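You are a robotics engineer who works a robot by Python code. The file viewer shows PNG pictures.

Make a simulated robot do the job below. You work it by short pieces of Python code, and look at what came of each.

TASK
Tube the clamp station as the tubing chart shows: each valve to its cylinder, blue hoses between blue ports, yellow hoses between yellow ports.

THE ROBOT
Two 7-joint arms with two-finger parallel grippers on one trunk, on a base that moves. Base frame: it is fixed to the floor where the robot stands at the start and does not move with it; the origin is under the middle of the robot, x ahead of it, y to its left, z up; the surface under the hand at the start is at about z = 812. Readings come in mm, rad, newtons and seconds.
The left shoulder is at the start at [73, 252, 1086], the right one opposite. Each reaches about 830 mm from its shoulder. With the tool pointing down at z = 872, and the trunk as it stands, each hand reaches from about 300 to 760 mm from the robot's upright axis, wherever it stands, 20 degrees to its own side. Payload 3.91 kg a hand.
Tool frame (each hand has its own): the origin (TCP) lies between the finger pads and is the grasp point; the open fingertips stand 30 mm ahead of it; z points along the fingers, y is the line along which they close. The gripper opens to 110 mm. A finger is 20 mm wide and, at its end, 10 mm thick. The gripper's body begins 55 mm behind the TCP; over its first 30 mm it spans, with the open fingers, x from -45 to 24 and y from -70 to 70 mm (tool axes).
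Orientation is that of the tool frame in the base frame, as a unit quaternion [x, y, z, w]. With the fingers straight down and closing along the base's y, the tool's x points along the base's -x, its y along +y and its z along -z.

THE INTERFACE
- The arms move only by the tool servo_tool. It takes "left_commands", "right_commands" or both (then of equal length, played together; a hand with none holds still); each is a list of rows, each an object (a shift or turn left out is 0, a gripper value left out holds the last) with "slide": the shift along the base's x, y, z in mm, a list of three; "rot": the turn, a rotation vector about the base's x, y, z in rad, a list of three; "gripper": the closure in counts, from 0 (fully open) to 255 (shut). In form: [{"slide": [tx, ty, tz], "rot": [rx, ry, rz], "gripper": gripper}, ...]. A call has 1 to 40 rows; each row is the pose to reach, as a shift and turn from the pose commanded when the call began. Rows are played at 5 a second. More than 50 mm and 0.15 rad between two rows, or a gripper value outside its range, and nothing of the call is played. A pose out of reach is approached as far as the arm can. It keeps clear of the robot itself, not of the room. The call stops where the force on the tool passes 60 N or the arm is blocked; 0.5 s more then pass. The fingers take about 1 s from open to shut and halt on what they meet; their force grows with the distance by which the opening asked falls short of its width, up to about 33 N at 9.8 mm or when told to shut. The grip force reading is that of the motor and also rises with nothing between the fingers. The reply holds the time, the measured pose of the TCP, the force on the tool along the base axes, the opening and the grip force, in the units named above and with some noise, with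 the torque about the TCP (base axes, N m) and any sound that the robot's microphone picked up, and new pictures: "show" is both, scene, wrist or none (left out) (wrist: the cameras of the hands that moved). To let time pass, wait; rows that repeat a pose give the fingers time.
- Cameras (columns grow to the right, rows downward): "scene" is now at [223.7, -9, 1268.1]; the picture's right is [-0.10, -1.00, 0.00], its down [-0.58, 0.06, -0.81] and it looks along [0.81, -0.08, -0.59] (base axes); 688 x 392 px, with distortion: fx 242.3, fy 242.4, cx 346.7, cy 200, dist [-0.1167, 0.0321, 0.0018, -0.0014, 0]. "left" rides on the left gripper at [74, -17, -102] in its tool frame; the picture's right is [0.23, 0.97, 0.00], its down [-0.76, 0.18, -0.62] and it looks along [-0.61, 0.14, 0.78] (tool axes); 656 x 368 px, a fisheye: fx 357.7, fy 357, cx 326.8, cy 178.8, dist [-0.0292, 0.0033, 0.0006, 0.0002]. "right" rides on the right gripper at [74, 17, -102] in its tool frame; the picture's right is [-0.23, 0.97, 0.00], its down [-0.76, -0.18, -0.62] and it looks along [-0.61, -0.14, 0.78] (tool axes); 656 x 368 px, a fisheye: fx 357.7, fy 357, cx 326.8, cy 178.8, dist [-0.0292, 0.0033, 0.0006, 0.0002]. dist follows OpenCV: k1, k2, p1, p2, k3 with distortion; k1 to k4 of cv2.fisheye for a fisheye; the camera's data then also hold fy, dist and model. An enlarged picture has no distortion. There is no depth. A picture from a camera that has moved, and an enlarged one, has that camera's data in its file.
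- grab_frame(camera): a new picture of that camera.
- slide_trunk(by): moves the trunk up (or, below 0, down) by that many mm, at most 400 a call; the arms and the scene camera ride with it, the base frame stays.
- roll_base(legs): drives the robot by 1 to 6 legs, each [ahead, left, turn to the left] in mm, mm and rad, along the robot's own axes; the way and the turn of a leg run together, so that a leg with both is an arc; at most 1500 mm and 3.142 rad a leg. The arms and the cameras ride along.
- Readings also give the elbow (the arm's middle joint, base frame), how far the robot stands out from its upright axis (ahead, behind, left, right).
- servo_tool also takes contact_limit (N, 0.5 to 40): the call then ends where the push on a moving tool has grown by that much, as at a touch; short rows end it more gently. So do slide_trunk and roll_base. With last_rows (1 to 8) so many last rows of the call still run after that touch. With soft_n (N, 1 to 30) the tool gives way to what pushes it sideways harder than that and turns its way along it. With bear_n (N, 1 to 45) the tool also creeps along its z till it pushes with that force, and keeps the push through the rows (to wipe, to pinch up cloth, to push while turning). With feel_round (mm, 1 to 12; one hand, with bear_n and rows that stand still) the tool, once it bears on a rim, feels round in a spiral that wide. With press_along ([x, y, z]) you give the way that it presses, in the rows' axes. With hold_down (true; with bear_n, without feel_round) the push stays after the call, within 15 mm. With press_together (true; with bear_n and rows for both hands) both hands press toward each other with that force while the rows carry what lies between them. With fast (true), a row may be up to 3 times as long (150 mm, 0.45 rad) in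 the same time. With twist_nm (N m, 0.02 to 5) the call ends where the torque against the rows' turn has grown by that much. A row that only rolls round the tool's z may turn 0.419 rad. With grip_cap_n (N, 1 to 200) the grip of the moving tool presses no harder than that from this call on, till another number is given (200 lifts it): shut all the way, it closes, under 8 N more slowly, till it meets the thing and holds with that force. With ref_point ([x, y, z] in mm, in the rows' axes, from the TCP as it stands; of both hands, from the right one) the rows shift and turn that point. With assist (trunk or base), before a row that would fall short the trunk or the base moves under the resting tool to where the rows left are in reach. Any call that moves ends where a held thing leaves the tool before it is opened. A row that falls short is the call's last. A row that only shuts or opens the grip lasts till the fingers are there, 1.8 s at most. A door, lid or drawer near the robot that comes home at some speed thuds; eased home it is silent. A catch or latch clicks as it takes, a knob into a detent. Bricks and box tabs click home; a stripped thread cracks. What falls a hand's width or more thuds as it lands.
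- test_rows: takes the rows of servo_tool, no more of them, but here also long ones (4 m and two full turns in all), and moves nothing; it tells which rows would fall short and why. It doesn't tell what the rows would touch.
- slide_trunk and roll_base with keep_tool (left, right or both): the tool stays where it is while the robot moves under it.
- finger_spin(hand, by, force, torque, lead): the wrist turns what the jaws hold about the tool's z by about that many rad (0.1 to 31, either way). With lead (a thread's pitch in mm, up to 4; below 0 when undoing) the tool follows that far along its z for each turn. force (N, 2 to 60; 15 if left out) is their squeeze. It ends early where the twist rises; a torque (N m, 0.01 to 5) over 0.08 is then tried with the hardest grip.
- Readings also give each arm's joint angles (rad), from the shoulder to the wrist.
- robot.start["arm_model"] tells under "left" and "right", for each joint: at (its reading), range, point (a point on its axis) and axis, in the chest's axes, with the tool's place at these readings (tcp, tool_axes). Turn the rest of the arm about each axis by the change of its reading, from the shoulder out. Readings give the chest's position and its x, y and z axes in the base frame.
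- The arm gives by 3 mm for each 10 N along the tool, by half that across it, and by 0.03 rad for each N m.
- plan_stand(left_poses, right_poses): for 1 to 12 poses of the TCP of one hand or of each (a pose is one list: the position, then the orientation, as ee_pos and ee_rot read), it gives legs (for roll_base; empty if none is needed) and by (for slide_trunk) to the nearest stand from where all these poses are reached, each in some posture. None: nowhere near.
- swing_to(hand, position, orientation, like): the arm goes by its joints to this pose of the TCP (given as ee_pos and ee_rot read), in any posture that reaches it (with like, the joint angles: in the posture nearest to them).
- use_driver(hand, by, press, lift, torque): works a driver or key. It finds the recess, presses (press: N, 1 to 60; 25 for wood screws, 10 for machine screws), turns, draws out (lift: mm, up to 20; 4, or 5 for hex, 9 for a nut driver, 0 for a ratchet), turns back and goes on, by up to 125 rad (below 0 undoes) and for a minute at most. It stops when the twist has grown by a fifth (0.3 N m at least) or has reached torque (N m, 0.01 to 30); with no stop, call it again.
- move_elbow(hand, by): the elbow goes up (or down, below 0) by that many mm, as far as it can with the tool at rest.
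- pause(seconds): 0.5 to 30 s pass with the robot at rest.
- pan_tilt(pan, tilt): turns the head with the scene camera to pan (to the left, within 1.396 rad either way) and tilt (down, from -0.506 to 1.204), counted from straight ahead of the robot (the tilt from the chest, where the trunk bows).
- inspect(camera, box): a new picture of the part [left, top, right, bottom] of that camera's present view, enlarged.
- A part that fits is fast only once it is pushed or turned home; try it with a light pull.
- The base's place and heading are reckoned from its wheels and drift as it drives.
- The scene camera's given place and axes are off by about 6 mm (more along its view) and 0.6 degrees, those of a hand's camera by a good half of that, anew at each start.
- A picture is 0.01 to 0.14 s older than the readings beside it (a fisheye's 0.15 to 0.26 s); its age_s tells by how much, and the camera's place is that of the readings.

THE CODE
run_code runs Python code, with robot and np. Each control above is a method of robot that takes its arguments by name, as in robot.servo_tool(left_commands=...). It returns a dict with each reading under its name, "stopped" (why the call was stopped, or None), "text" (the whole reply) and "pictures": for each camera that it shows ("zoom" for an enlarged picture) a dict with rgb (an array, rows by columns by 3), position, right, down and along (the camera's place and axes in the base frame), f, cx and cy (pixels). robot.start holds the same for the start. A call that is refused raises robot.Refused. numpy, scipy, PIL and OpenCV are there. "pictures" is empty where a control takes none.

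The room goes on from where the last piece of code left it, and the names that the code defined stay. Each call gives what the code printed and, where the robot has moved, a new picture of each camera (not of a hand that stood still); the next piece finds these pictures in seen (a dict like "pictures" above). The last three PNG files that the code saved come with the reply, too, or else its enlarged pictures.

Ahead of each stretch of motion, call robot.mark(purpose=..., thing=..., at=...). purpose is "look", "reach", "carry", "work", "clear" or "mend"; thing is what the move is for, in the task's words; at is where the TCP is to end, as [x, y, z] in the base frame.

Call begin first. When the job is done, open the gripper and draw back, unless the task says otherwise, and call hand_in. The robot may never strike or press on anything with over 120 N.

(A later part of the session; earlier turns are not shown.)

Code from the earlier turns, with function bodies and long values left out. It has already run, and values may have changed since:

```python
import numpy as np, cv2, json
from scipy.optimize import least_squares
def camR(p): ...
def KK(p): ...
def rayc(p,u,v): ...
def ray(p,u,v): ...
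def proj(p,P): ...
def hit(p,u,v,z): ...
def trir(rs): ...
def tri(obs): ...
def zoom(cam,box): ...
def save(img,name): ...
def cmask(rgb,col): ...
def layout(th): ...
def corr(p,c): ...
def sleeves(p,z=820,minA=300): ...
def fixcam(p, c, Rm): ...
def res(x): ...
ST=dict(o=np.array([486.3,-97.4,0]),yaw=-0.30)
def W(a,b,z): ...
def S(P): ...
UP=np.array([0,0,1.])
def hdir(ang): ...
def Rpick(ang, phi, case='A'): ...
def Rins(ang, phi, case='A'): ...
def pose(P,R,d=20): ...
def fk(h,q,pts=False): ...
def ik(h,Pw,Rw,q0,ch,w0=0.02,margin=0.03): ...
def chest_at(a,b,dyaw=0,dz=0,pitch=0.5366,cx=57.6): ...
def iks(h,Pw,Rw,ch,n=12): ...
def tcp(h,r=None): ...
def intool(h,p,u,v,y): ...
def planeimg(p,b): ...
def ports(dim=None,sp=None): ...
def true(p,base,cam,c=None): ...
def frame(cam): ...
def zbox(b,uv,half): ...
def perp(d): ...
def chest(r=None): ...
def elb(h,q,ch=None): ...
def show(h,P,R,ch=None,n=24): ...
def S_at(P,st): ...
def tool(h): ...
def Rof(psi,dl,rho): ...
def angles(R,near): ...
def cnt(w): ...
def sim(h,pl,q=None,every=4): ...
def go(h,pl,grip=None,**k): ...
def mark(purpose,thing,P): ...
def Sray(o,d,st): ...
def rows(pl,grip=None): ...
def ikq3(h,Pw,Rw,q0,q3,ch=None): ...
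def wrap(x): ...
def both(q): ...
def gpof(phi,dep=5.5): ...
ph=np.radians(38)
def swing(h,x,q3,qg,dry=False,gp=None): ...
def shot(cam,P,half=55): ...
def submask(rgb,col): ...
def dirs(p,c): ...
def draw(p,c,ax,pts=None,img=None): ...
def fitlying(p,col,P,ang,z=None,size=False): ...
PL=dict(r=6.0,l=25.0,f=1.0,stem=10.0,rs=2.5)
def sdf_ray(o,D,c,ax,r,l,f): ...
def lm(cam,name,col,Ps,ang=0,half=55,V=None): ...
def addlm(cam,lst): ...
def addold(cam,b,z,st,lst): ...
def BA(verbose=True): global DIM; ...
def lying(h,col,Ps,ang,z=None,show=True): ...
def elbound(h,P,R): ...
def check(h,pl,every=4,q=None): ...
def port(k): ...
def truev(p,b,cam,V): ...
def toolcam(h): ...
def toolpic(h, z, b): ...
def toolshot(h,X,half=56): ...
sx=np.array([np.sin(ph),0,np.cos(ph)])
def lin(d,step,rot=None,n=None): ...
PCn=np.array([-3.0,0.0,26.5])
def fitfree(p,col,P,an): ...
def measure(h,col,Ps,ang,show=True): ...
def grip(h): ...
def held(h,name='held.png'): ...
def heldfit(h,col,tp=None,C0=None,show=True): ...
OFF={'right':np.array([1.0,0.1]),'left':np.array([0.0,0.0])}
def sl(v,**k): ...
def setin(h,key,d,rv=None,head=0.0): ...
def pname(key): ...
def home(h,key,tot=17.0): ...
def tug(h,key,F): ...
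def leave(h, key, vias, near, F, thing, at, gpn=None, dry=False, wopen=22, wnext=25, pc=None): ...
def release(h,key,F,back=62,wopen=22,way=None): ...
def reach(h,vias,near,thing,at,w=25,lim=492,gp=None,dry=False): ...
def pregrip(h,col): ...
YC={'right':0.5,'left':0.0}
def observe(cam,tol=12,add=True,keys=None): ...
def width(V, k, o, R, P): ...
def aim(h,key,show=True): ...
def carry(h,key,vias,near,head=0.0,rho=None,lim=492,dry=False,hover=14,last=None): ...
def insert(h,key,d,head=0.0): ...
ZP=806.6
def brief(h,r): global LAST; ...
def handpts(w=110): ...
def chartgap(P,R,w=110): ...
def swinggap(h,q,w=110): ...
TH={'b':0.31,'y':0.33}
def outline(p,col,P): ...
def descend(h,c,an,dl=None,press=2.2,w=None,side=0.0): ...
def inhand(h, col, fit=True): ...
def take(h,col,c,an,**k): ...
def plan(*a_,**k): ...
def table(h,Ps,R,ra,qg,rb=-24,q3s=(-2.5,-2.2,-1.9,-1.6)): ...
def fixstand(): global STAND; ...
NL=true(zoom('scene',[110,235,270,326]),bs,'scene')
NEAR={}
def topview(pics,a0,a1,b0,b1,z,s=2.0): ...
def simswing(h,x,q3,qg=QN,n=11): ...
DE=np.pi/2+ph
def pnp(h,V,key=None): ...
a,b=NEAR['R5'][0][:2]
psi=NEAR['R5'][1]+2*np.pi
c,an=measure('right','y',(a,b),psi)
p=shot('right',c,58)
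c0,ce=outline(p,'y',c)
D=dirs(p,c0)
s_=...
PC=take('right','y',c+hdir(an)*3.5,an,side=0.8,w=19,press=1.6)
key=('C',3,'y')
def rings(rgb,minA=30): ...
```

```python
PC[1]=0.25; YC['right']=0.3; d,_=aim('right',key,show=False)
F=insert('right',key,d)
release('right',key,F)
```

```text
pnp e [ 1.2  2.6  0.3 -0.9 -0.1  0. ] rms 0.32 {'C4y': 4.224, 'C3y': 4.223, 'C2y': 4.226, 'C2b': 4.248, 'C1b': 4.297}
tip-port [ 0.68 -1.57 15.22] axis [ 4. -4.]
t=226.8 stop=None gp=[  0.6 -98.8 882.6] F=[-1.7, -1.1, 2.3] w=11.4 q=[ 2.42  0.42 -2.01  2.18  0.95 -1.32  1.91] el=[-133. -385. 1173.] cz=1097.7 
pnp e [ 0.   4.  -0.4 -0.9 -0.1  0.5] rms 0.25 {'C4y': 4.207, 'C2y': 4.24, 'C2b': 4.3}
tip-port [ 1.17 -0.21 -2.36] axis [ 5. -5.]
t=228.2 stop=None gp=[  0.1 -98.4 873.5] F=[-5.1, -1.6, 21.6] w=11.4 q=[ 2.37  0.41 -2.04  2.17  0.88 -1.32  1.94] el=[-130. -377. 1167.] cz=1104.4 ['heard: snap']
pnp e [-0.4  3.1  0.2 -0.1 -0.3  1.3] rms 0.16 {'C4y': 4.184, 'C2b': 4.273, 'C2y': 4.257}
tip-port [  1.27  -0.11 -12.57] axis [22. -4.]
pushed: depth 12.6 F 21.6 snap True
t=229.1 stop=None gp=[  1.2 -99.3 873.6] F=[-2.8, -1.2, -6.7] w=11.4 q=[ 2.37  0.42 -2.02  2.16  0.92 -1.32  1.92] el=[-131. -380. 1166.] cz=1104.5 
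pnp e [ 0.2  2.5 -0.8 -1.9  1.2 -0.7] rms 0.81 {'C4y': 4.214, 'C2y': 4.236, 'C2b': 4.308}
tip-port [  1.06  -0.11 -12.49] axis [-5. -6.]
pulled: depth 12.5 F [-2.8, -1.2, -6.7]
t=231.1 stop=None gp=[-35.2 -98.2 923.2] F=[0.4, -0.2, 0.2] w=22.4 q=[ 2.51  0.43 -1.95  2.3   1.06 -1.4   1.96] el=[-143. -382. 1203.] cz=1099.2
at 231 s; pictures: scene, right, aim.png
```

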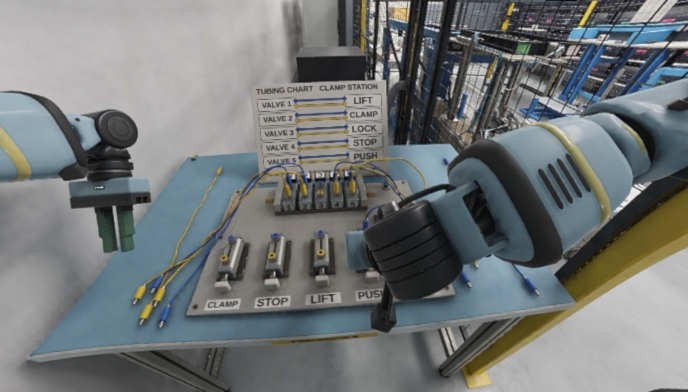

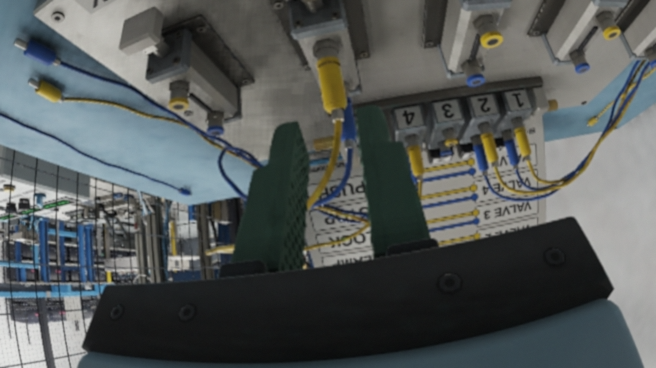

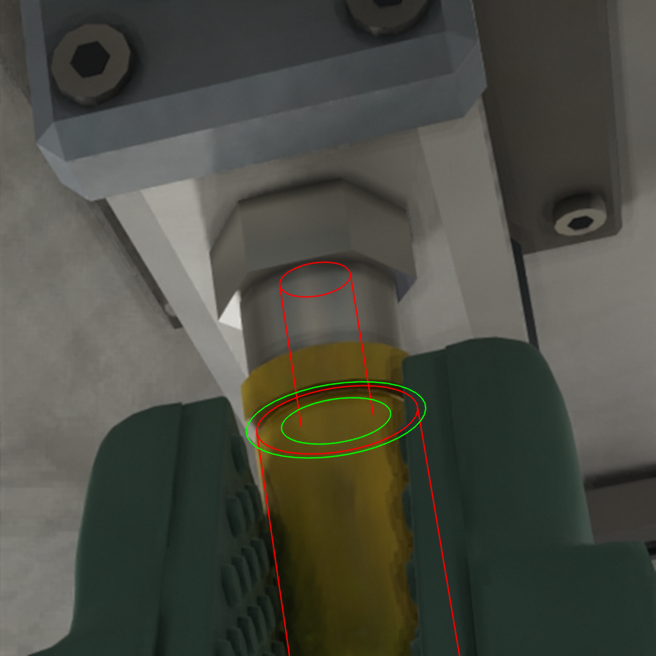

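```python
a,b=NEAR['R4'][0][:2]; psi=NEAR['R4'][1]+2*np.pi
reach('right',[[-80,-195,958,np.pi+0.03,1.8,0],[-92,-375,905,np.pi+0.12,1.05,0],[a,b+1,ZP+28,psi,ph,0]],[np.pi,DE,0],'blue hose for valve 3, near plug',W(a,b,ZP)-Rof(psi,ph,0)@PCn,w=24,lim=570)
c,an=measure('right','b',(a,b),psi)
bs=frame('scene'); zR=true(zoom('scene',[310,140,490,280]),bs,'scene'); save(zR['rgb'],'zR.png')
```

```text
rows 16 bound 551 every row is in reach
t=234.4 stop=None gp=[ -89.4 -446.   834.5] F=[0.8, -0.1, 0.2] w=24.5 q=[ 2.19  0.82 -2.13  1.27  1.99 -2.01  0.22] el=[-191. -499. 1101.] cz=1102.5 
plug [ -89.07 -447.    807.54] ang -3.007 err 0.042 | on table [ -89.37 -447.15  806.6 ] [ 6.3  26.78  1.41]
at 234 s; pictures: scene, right, plug.png, zR.png
```

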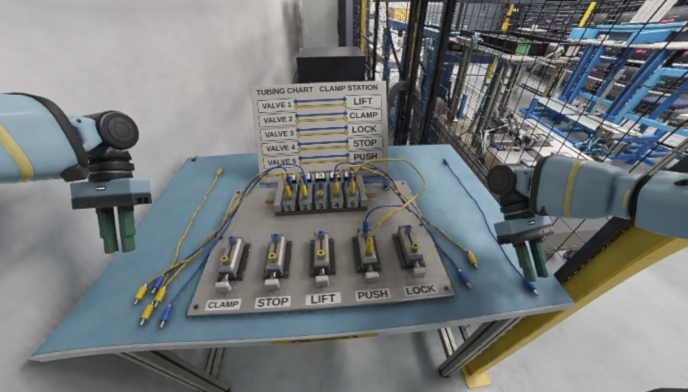

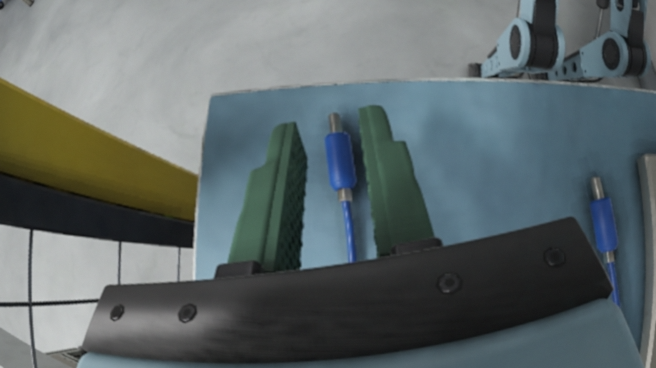

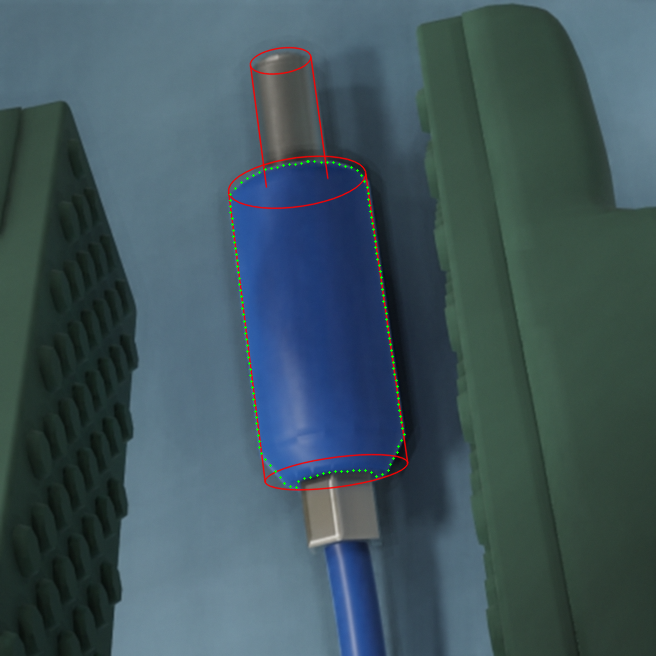

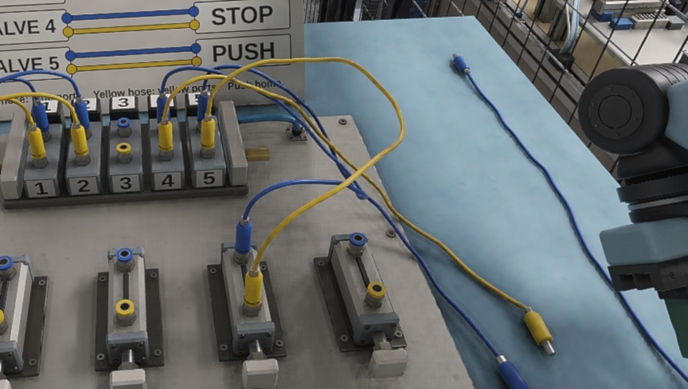

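```python
OFF['right']=np.array([0.85,0.05])
PC=take('right','b',c,an,press=1.6); key=('V',2,'b'); hd=0.1
d=carry('right',key,[[-75,-420,890,np.pi+0.15,0.9,0],[40,-300,1010,np.pi+0.15,1.55,0],[170,-130,1040,np.pi+0.15,2.05,0],[226,-15,985,np.pi+hd,DE-0.02,0]],[psi,ph,0],head=hd,last=[np.pi+hd,DE,0],lim=570)
```

```text
descend [  0.33  -1.04 -29.3 ] rot [ 0.   -0.   -0.02]
t=235.9 stop=None gp=[ -91.3 -447.4  806.7] F=[-0.9, -0.1, 5.0] w=24.5 q=[ 2.13  0.8  -2.13  1.22  1.98 -1.97  0.2 ] el=[-189. -493. 1084.] cz=1102.6 
in hand: along,side,yaw,r,l [-0.02  0.33  0.    6.42 27.18] err 0.099
t=236.6 stop=None gp=[ -90.2 -445.8  806.1] F=[0.9, 0.9, 3.6] w=11.4 q=[ 2.13  0.8  -2.13  1.22  1.98 -1.97  0.21] el=[-190. -493. 1082.] cz=1102.5 
rows 21 bound 536 every row is in reach
t=241.0 stop=None gp=[230.7  -0.3 910. ] F=[0.6, -0.6, -0.2] w=11.4 q=[ 2.29 -0.   -1.96  1.    1.34 -0.95  1.09] el=[-108. -240. 1135.] cz=1096.4 
pnp e [-1.3  3.4 -2.   0.7 -0.5 -0.2] rms 0.72 {'V2b': 4.208}
tip-port [-0.3  -1.8  16.87] axis [6. 0.]
at 241 s; pictures: scene, right, held.png, aim.png
```

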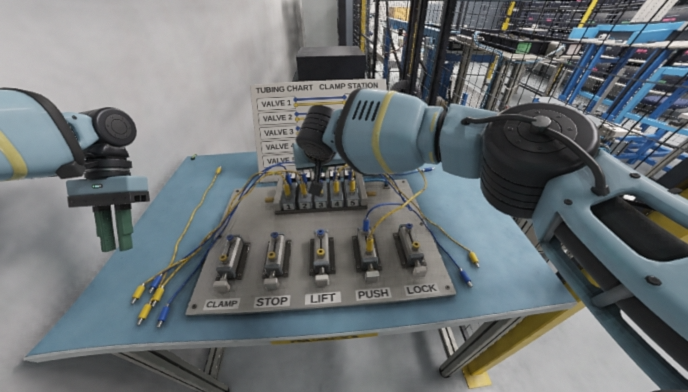

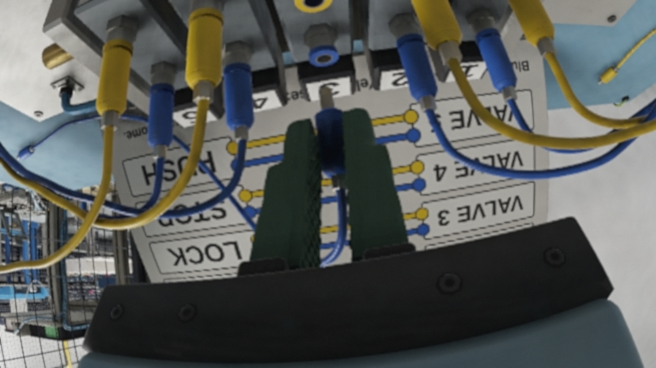

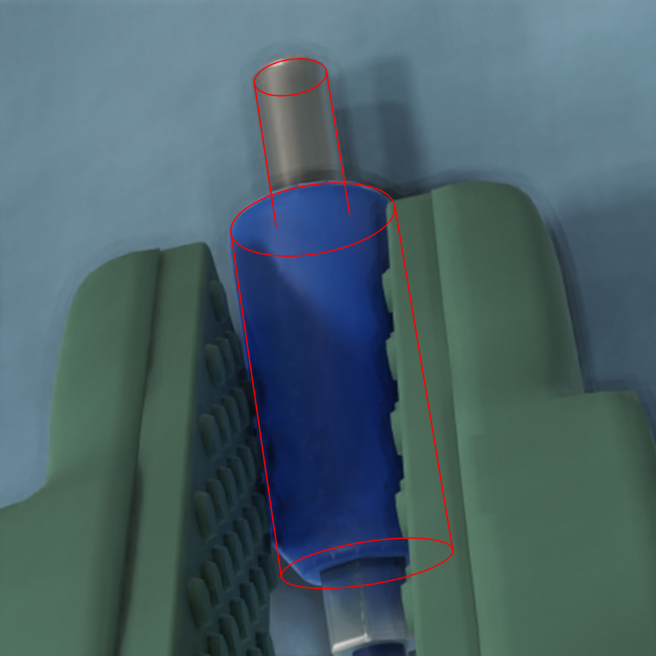

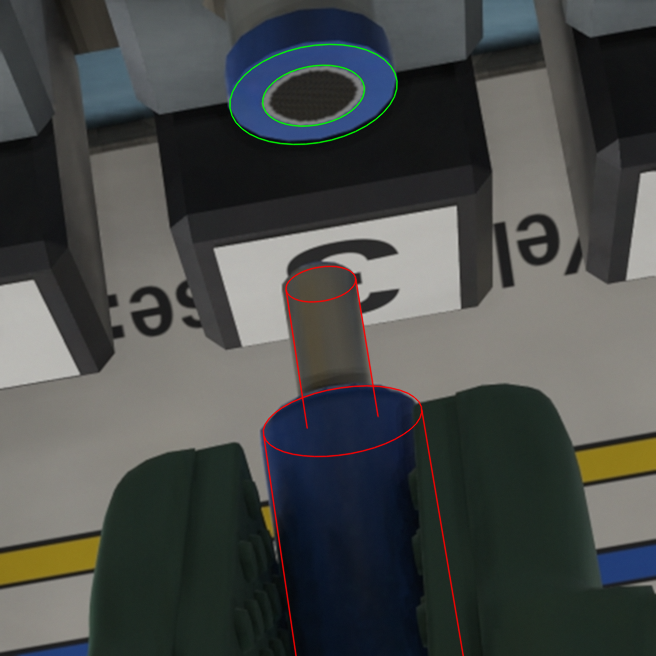

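```python
PC=PC+sx*0.6; d,_=aim('right',key,show=False)
r=go('right',lin(d+hdir(ST['yaw']+hd)*0.85+[0,0,5],6)+[sl(d+hdir(ST['yaw']+hd)*0.85+[0,0,5])]); d,_=aim('right',key)
if np.linalg.norm(d[:2])<2.2:
    F=insert('right',key,d,head=hd)
    release('right',key,F)
```

```text
pnp e [-1.3  3.3 -1.9  0.7 -0.5 -0.2] rms 0.7 {'V2b': 4.209}
tip-port [-0.25 -1.8  16.23] axis [6. 0.]
t=241.7 stop=None gp=[231.2   1.5 897.7] F=[0.7, 0.2, 0.4] w=11.4 q=[ 2.27 -0.01 -1.96  0.98  1.33 -0.94  1.09] el=[-109. -237. 1128.] cz=1096.3 
pnp e [-1.3  6.8 -3.3  0.5 -1.1 -0. ] rms 0.48 {'V2y': 4.206, 'V2b': 4.214}
tip-port [-0.29 -0.57  7.46] axis [7. 2.]
t=243.4 stop=None gp=[233.2   0.3 888.2] F=[-3.6, 0.3, 5.8] w=11.4 q=[ 2.25 -0.02 -1.97  0.97  1.31 -0.93  1.1 ] el=[-108. -236. 1121.] cz=1096.3 
pnp e [ 0.2  3.5 -2.9  0.5 -0.1 -0. ] rms 0.58 {'V2y': 4.196}
tip-port [ 1.47  0.32 -5.02] axis [ 6. -1.]
t=245.1 stop=None gp=[232.4   0.6 881. ] F=[-4.3, 0.1, 19.9] w=11.4 q=[ 2.23 -0.02 -1.97  0.98  1.28 -0.91  1.13] el=[-108. -237. 1114.] cz=1095.6 ['heard: snap']
pnp e [-0.2  3.1 -2.3  0.6 -0.2 -0. ] rms 0.47 {'V2y': 4.199}
tip-port [  1.48   0.32 -12.82] axis [22.  1.]
pushed: depth 12.8 F 19.9 snap True
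t=246.0 stop=None gp=[232.7   1.8 881.9] F=[-3.0, -1.6, -0.6] w=11.4 q=[ 2.23 -0.02 -1.96  0.97  1.3  -0.93  1.1 ] el=[-105. -238. 1116.] cz=1095.8 
pnp e [-1.5  2.2 -2.1  0.6 -0.3 -0.1] rms 0.38 {'V2y': 4.201}
tip-port [  1.31   0.28 -12.91] axis [7. 0.]
pulled: depth 12.9 F [-3.0, -1.6, -0.6]
Traceback (most recent call last):
  File "code87", line 5, in <module>
    F=insert('right',key,d,head=hd)
  File "code50", line 8, in insert
    if dep<11.8 or F>-2: raise SystemExit('does not hold')
                         ^^^^^^^^^^^^^^^^^^^^^^^^^^^^^^^^^
SystemExit: does not hold
at 246 s; pictures: scene, right, aim.png
```

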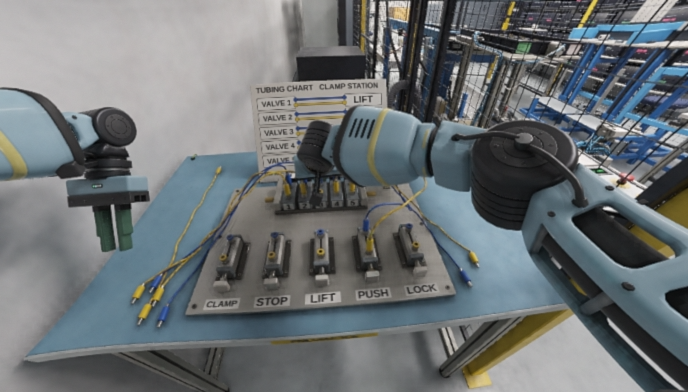

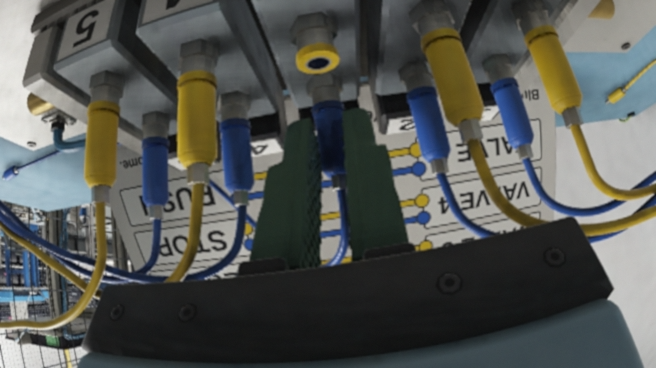

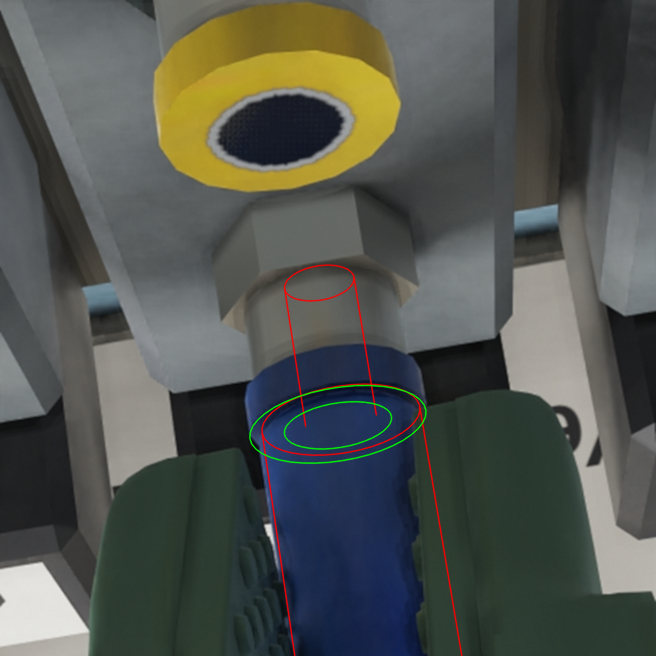

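```python
RW={('right','b'):4.218,('right','y'):4.208,('left','b'):4.205,('left','y'):4.195}
r=go('right',[sl([0,0,2.5])]*3); d,_=aim('right',key,show=False); F=r['right_force'][2]
if d[2]>12 and F<-2: release('right',key,F)
```

```text
t=246.7 stop=None gp=[233.3   0.5 883. ] F=[-4.0, 0.6, -4.6] w=11.4 q=[ 2.23 -0.02 -1.96  0.96  1.3  -0.93  1.09] el=[-105. -238. 1116.] cz=1095.9 
pnp e [-0.4  1.  -2.3  0.7 -0.1 -0. ] rms 0.31 {'V2y': 4.194}
tip-port [  1.43   0.28 -12.86] axis [ 1. -3.]
t=248.6 stop=None gp=[195.   -3.7 933.1] F=[-0.2, -0.5, -0.5] w=22.1 q=[ 2.36  0.08 -1.94  1.23  1.29 -1.02  1.22] el=[-111. -268. 1160.] cz=1097.9
at 249 s; pictures: scene, right, 935_zoom.png
```

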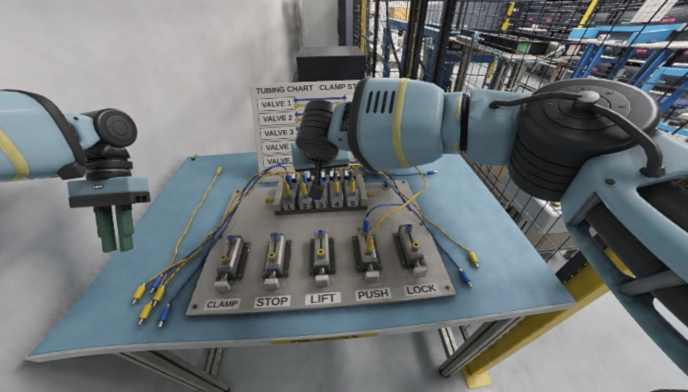

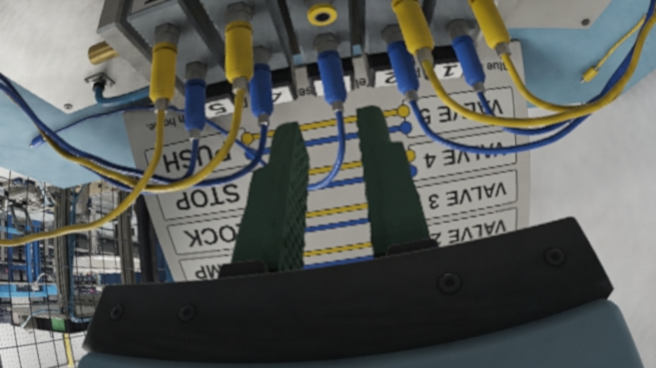

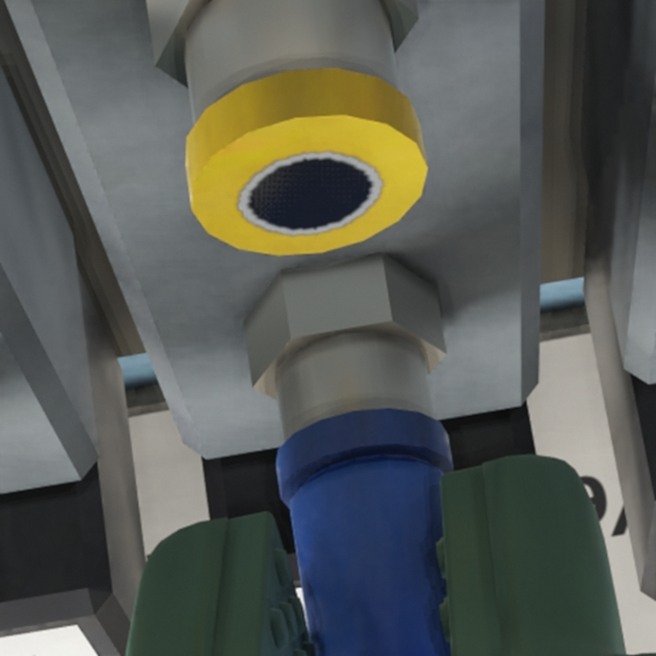

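```python
def tug(h,key,F):
    up=F/2.0+3.0; r=go(h,[sl([0,0,up*k]) for k in (0.4,0.8,1,1)]); d,_=aim(h,key)
    if r[h+'_force'][2]>-2 and d[2]>11.8: r=go(h,[sl([0,0,2.5])]*3); d,_=aim(h,key)
    print('pulled: depth',round(d[2],1),'F',r[h+'_force']); return d[2],r[h+'_force'][2]
a,b=NEAR['R2'][0][:2]; psi=NEAR['R2'][1]+2*np.pi
reach('right',[[160,-70,1020,np.pi+0.1,2.12,0],[30,-270,1025,np.pi+0.12,1.5,0],[a+10,b,915,psi,ph+0.25,0]],[np.pi,DE,0],'blue hose of valve 4, near plug',W(a,b,ZP)-Rof(psi,ph,0)@PCn,w=24,lim=570)
bs=frame('scene'); zR=true(zoom('scene',[310,140,490,280]),bs,'scene'); save(zR['rgb'],'zR.png')
a,b=NEAR['L5'][0][:2]; psi=3.11; TH['b']=0.34
reach('left',[[a+1,b,ZP+28,psi,ph,0]],[np.pi,ph+0.25,0],'yellow hose of valve 1, near plug',W(a,b,ZP)-Rof(psi,ph,0)@PCn,w=22,lim=470)
c,an=measure('left','y',(a,b),psi)
```

```text
rows 16 bound 489 every row is in reach
t=252.0 stop=None gp=[ -38.4 -333.9  913.1] F=[-0.2, -0.4, -0.4] w=24.5 q=[ 2.38  0.7  -2.01  1.39  2.12 -1.95  0.48] el=[-175. -464. 1146.] cz=1095.0 
rows 6 bound 455 every row is in reach
t=253.5 stop=None gp=[-34.  392.8 835.1] F=[-0.4, 0.3, 0.0] w=22.6 q=[ 2.2   0.58 -2.31  0.87  2.2  -2.02  0.1 ] el=[-149.  399. 1089.] cz=1095.5 
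plug [-35.32 393.82 810.27] ang 3.128 err 0.039 | on table [-36.63 394.25 806.6 ] [ 6.41 27.42  1.99]
at 254 s; pictures: scene, right, left, zR.png, plug.png
```

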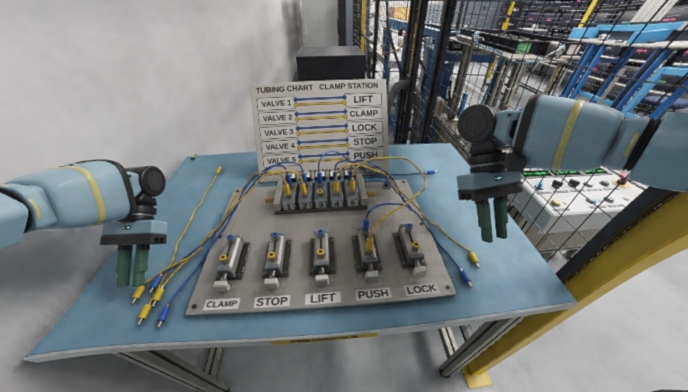

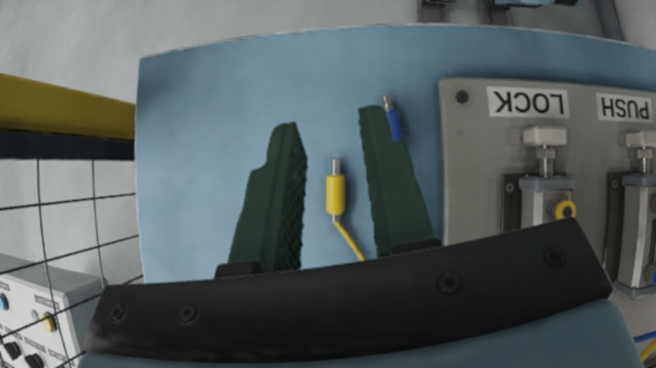

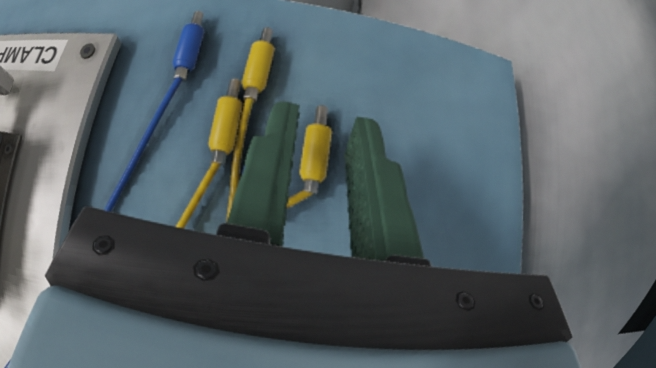

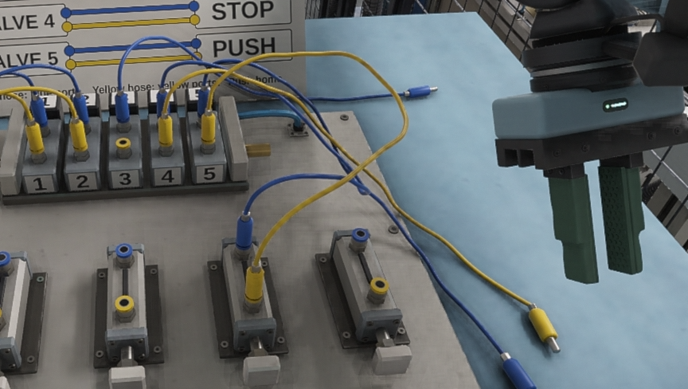

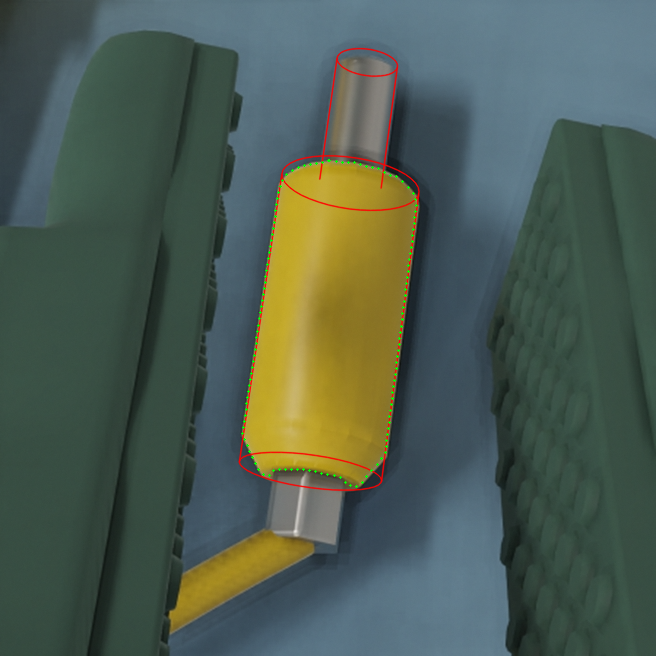

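```python
PC=take('left','y',c,an,side=-1.2,w=19,press=1.2); key=('C',2,'y')
d=carry('left',key,[[-42,355,895,np.pi-0.05,1.0,0],[-45,170,955,np.pi-0.1,1.75,0],[-8,20,932,np.pi-0.02,DE-0.08,0]],[psi,ph,0],last=[np.pi,DE,0],lim=480)
```

```text
descend [ -1.28   2.22 -28.83] rot [-0.    0.    0.02]
t=255.0 stop=None gp=[-35.2 395.2 807.5] F=[-2.5, -0.3, 6.9] w=19.2 q=[ 2.11  0.56 -2.29  0.79  2.18 -2.    0.06] el=[-145.  393. 1071.] cz=1098.4 
in hand: along,side,yaw,r,l [ 0.78 -2.06 -0.01  6.23 27.  ] err 0.049
t=255.7 stop=None gp=[-36.1 396.9 807.9] F=[-0.2, 1.8, 3.7] w=11.4 q=[ 2.11  0.56 -2.29  0.79  2.18 -2.    0.06] el=[-143.  393. 1072.] cz=1097.9 
rows 17 bound 496 every row is in reach
0 [-37. 396. 817.] [ 2.17  0.56 -2.38  0.84  2.25 -1.98  0.06] 0.0 el [-145.  393. 1085.] bound 423
4 [-42. 346. 902.] [ 2.61  0.78 -2.36  1.49  2.19 -1.68  0.41] 0.0 el [-208.  453. 1190.] bound 488
8 [-45. 222. 950.] [ 2.83  0.79 -2.24  1.99  1.98 -1.29  0.87] 0.0 el [-239.  454. 1241.] bound 487
12 [-22.  59. 943.] [ 2.8   0.37 -2.14  2.14  1.49 -1.02  1.68] 0.0 el [-183.  330. 1280.] bound 380
16 [  1.   0. 907.] [ 2.69  0.12 -2.16  2.05  1.18 -1.09  2.05] 0.0 el [-151.  250. 1257.] bound 315
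17 every row is in reach
Traceback (most recent call last):
  File "code90", line 3, in <module>
    d=carry('left',key,[[-42,355,895,np.pi-0.05,1.0,0],[-45,170,955,np.pi-0.1,1.75,0],[-8,20,932,np.pi-0.02,DE-0.08,0]],[psi,ph,0],last=[np.pi,DE,0],lim=480)
  File "code49", line 87, in carry
    if dry or bd>lim or not t.startswith('every'): check(h,pl); raise SystemExit('not run')
                                                                ^^^^^^^^^^^^^^^^^^^^^^^^^^^
SystemExit: not run
at 256 s; pictures: scene, left, held.png
```

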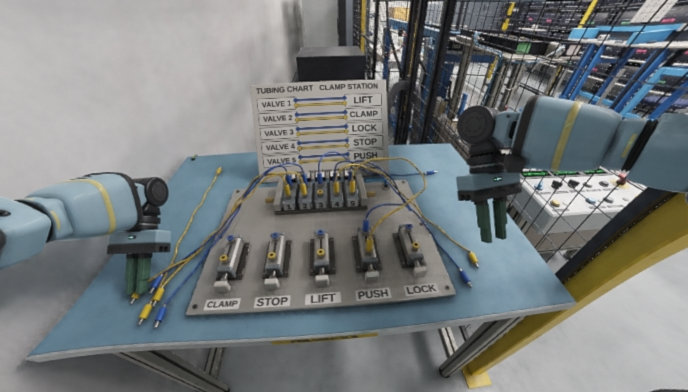

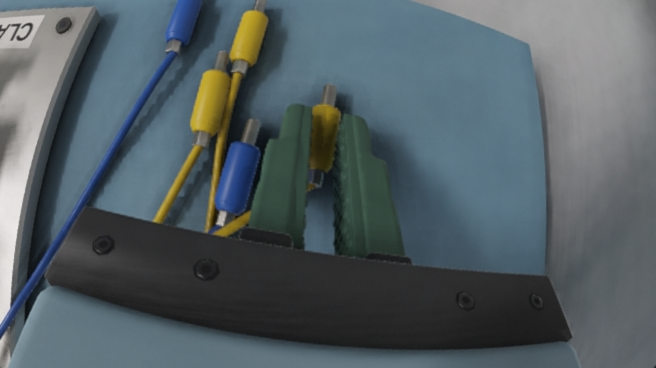

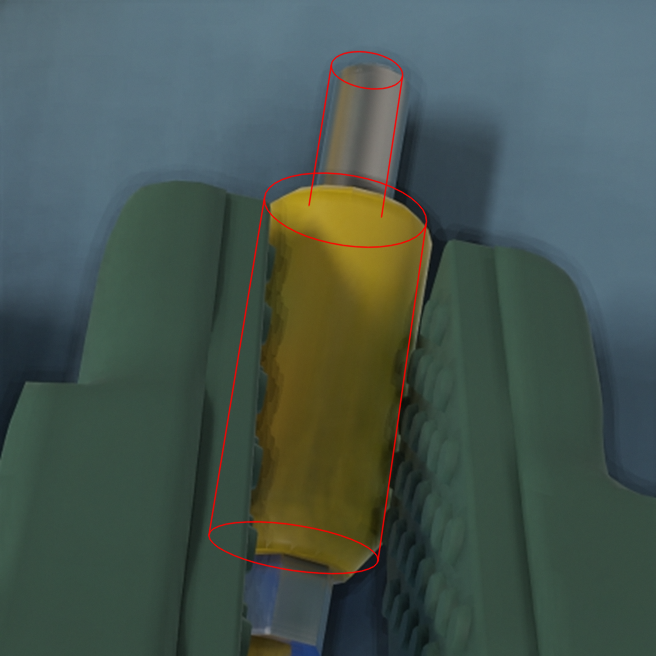

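```python
PC[1]=-0.2; PC=PC-sx*0.4
d=carry('left',key,[[-32,315,885,np.pi-0.2,0.8,0],[-28,165,942,np.pi-0.15,1.35,0],[-12,35,940,np.pi-0.03,2.03,0]],[psi,ph,0],last=[np.pi,DE,0],lim=476)
```

```text
rows 18 bound 433 every row is in reach
t=259.7 stop=None gp=[  1.1  -0.2 906. ] F=[-0.3, -0.6, -0.2] w=11.3 q=[ 2.56  0.2  -2.04  2.06  1.12 -1.23  1.99] el=[-133.  275. 1220.] cz=1095.3 
pnp e [ 1.1  2.1 -0.8  0.1 -0.   1.5] rms 0.31 {'C2y': 4.189, 'C1y': 4.223, 'C1b': 4.243, 'C0y': 4.254, 'C0b': 4.415}
tip-port [ 0.58  0.84 14.88] axis [ 2. -5.]
at 260 s; pictures: scene, left, aim.png
```

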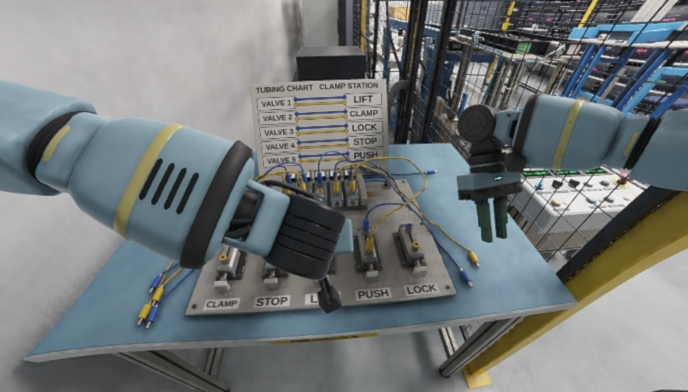

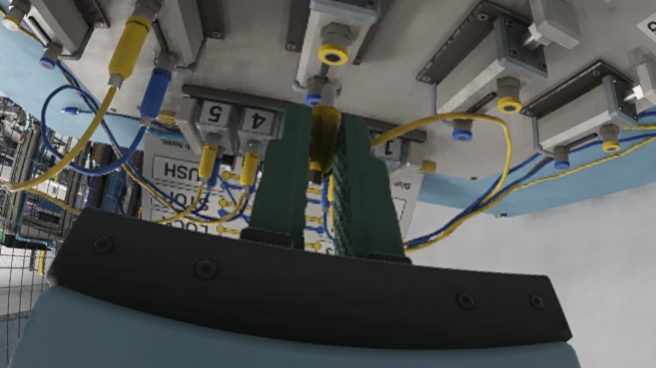

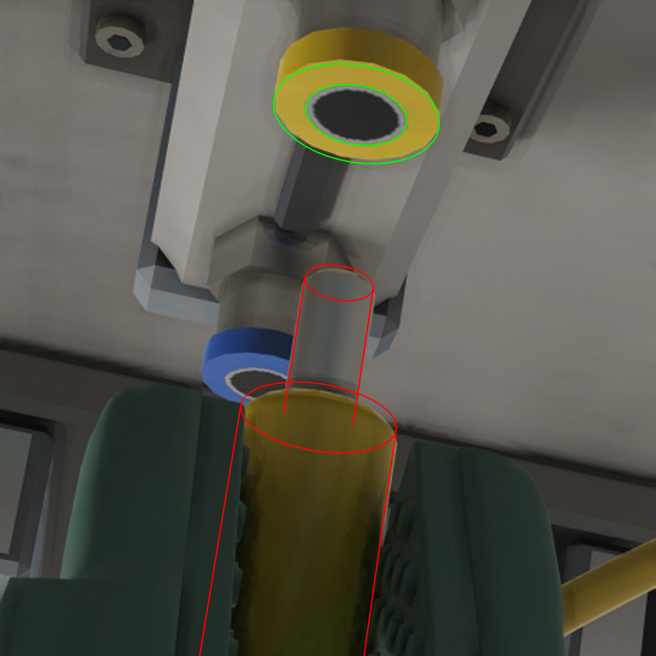

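```python
F=insert('left',key,d)
release('left',key,F)
bs=frame('scene'); NL=true(zoom('scene',[110,245,270,336]),bs,'scene'); save(NL['rgb'],'nl.png')
```

```text
t=261.4 stop=None gp=[  3.5  -0.8 889.4] F=[-1.0, 2.0, 7.8] w=11.3 q=[ 2.53  0.18 -2.07  2.05  1.07 -1.22  2.02] el=[-132.  267. 1212.] cz=1096.9 
pnp e [ 1.5  2.6 -0.7  1.  -1.   0.8] rms 0.71 {'C1y': 4.213, 'C1b': 4.269, 'C0b': 4.268}
tip-port [ 3.4   0.63 -1.41] axis [11. -4.]
Traceback (most recent call last):
  File "code92", line 2, in <module>
    F=insert('left',key,d)
  File "code50", line 4, in insert
    if dep<1.8 or r[h+'_force'][2]>8: raise SystemExit('did not enter')
                                      ^^^^^^^^^^^^^^^^^^^^^^^^^^^^^^^^^
SystemExit: did not enter
at 261 s; pictures: scene, left, aim.png
```

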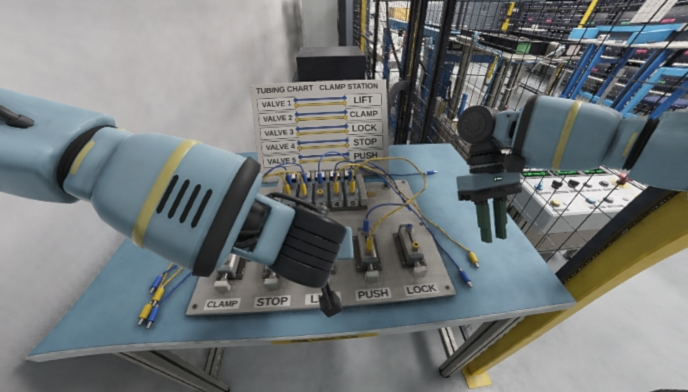

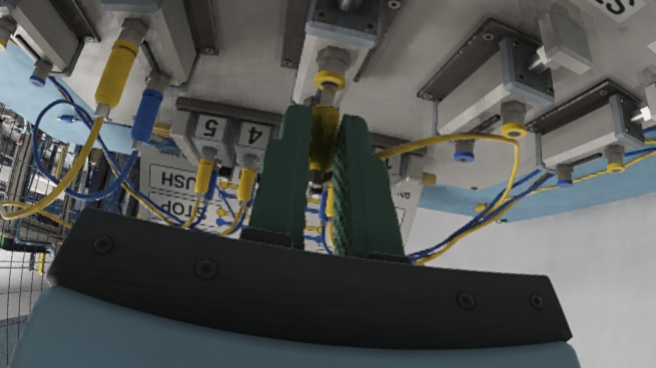

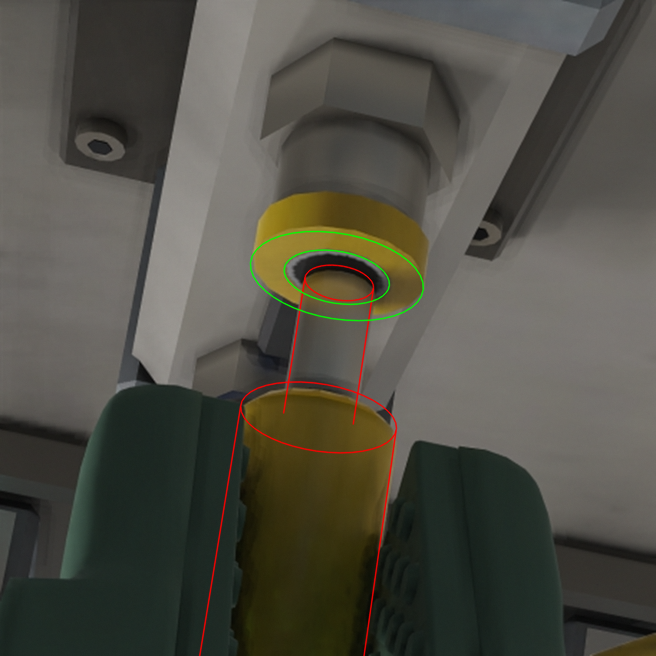

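```python
mark('mend','yellow plug on the rim of the LIFT port',tcp('left')[0])
v=-hdir(ST['yaw'])*1.5+hdir(ST['yaw']+np.pi/2)*-0.3
r=go('left',[sl([0,0,4.5]),sl(v+[0,0,6.5]),sl(v+[0,0,6.5])]); d,_=aim('left',key)
```

```text
t=262.3 stop=None gp=[  2.2  -1.9 891.8] F=[-0.6, 0.2, -0.2] w=11.3 q=[ 2.53  0.19 -2.06  2.05  1.08 -1.23  2.01] el=[-132.  269. 1212.] cz=1097.4 
pnp e [ 1.3  2.2 -0.8  0.5 -0.   2.7] rms 0.41 {'C1y': 4.222, 'C1b': 4.241, 'C0y': 4.27, 'C0b': 4.322}
tip-port [ 1.68 -0.6   0.63] axis [ 3. -3.]
at 262 s; pictures: scene, aim.png
```

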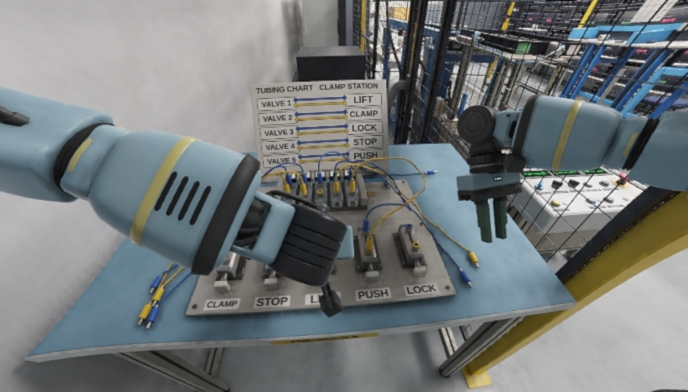

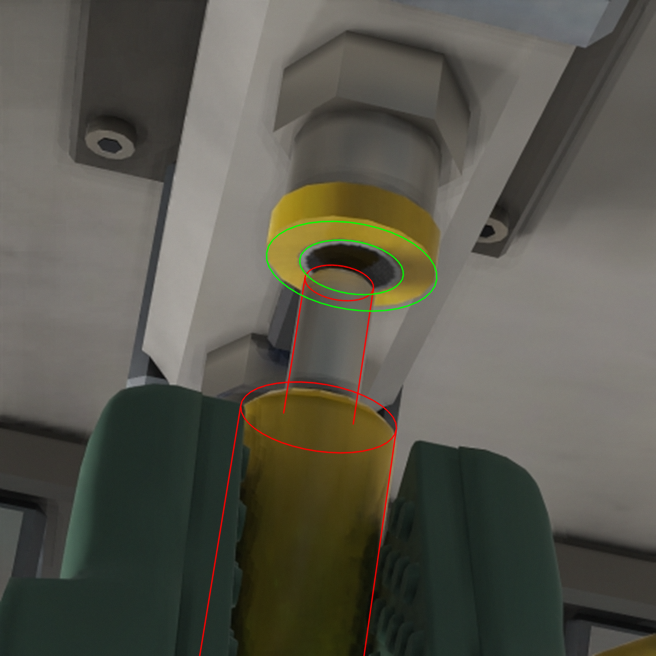

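```python
v=hdir(ST['yaw'])*-0.15+hdir(ST['yaw']+np.pi/2)*0.55
mark('work','push the yellow plug home in LIFT cylinder',tcp('left')[0]-[0,0,13])
r=go('left',[sl(v)]+[sl(v-[0,0,k]) for k in (1,2.3,3.6,4.9,6.1)]); d,_=aim('left',key)
def finish(h,key):
    dep,F,snap=home(h,key)
    if dep<11.8 or not snap: raise SystemExit('not home')
    dep,F=tug(h,key,F)
    if dep<11.8 or F>-2: raise SystemExit('does not hold')
    return F
if d[2]>2.2 and r['left_force'][2]<7:
    F=finish('left',key); release('left',key,F)
    bs=frame('scene'); NL=true(zoom('scene',[110,245,270,336]),bs,'scene'); save(NL['rgb'],'nl.png')
```

```text
t=263.6 stop=None gp=[  2.   -1.4 888.7] F=[0.0, -1.0, 1.5] w=11.3 q=[ 2.52  0.19 -2.07  2.06  1.07 -1.23  2.02] el=[-130.  267. 1210.] cz=1097.5 
pnp e [ 1.8  2.6 -1.2  1.1  0.6  2.8] rms 0.63 {'C1y': 4.22, 'C1b': 4.214, 'C0y': 4.242, 'C0b': 4.292}
tip-port [ 1.1   0.47 -2.12] axis [ 5. -3.]
at 264 s; pictures: scene, left, aim.png
```

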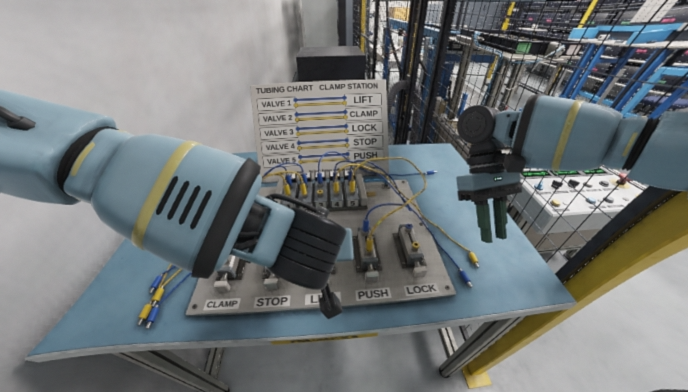

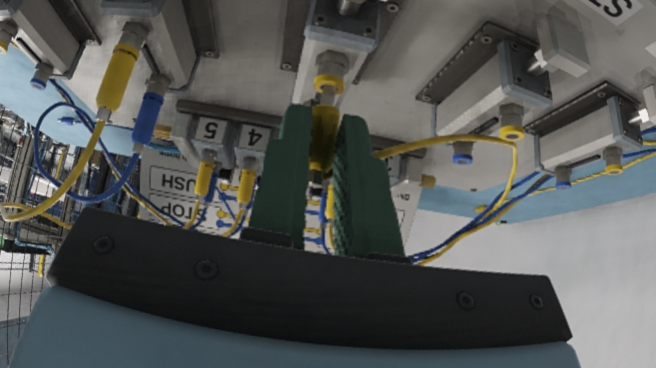

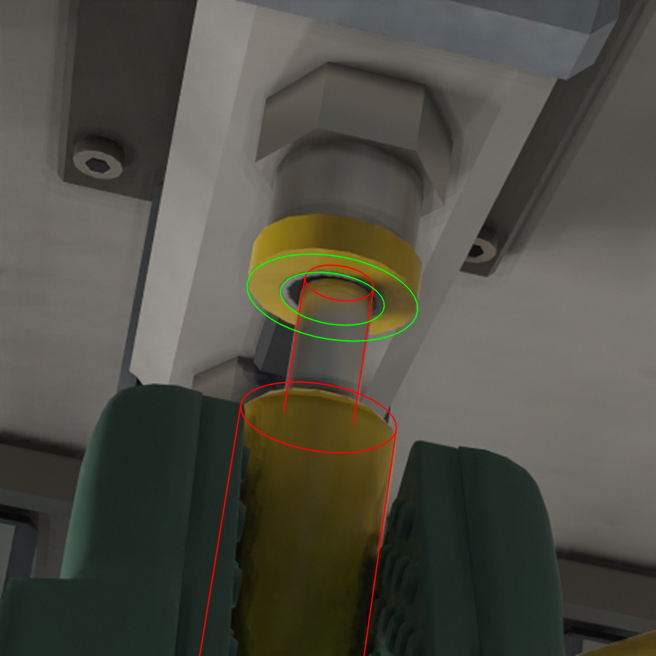

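```python
dep,F,snap=home('left',key,tot=18.5)
if dep>11.8 and snap:
    dep,F=tug('left',key,F)
    if dep>11.8 and F<-2:
        release('left',key,F)
        bs=frame('scene'); NL=true(zoom('scene',[110,245,270,336]),bs,'scene'); save(NL['rgb'],'nl.png')
```

```text
t=265.2 stop=None gp=[  0.4  -0.3 878.1] F=[-0.6, 1.8, 22.9] w=11.3 q=[ 2.49  0.18 -2.08  2.06  1.01 -1.24  2.05] el=[-126.  265. 1200.] cz=1097.7 ['heard: snap']
pnp e [ 0.1  2.1 -0.4  1.  -0.7  0.3] rms 0.66 {'C1y': 4.259, 'C1b': 4.2}
tip-port [  1.06  -0.3  -13.05] axis [25. -6.]
pushed: depth 13.1 F 22.9 snap True
t=266.1 stop=None gp=[  1.8  -0.9 878.8] F=[0.2, -1.4, -7.3] w=11.3 q=[ 2.5   0.18 -2.09  2.05  1.05 -1.22  2.03] el=[-126.  269. 1205.] cz=1099.0 
pnp e [ 0.7  1.4 -1.4 -1.7  0.2 -0.4] rms 1.02 {'C1y': 4.259, 'C1b': 4.256}
tip-port [  0.71  -0.34 -12.55] axis [ 0. -4.]
pulled: depth 12.6 F [0.2, -1.4, -7.3]
t=267.9 stop=None gp=[-36.2   0.7 927.2] F=[-0.4, -0.9, 0.0] w=22.4 q=[ 2.62  0.2  -1.99  2.17  1.17 -1.29  2.06] el=[-144.  272. 1240.] cz=1097.7
at 268 s; pictures: scene, left, aim.png, nl.png
```

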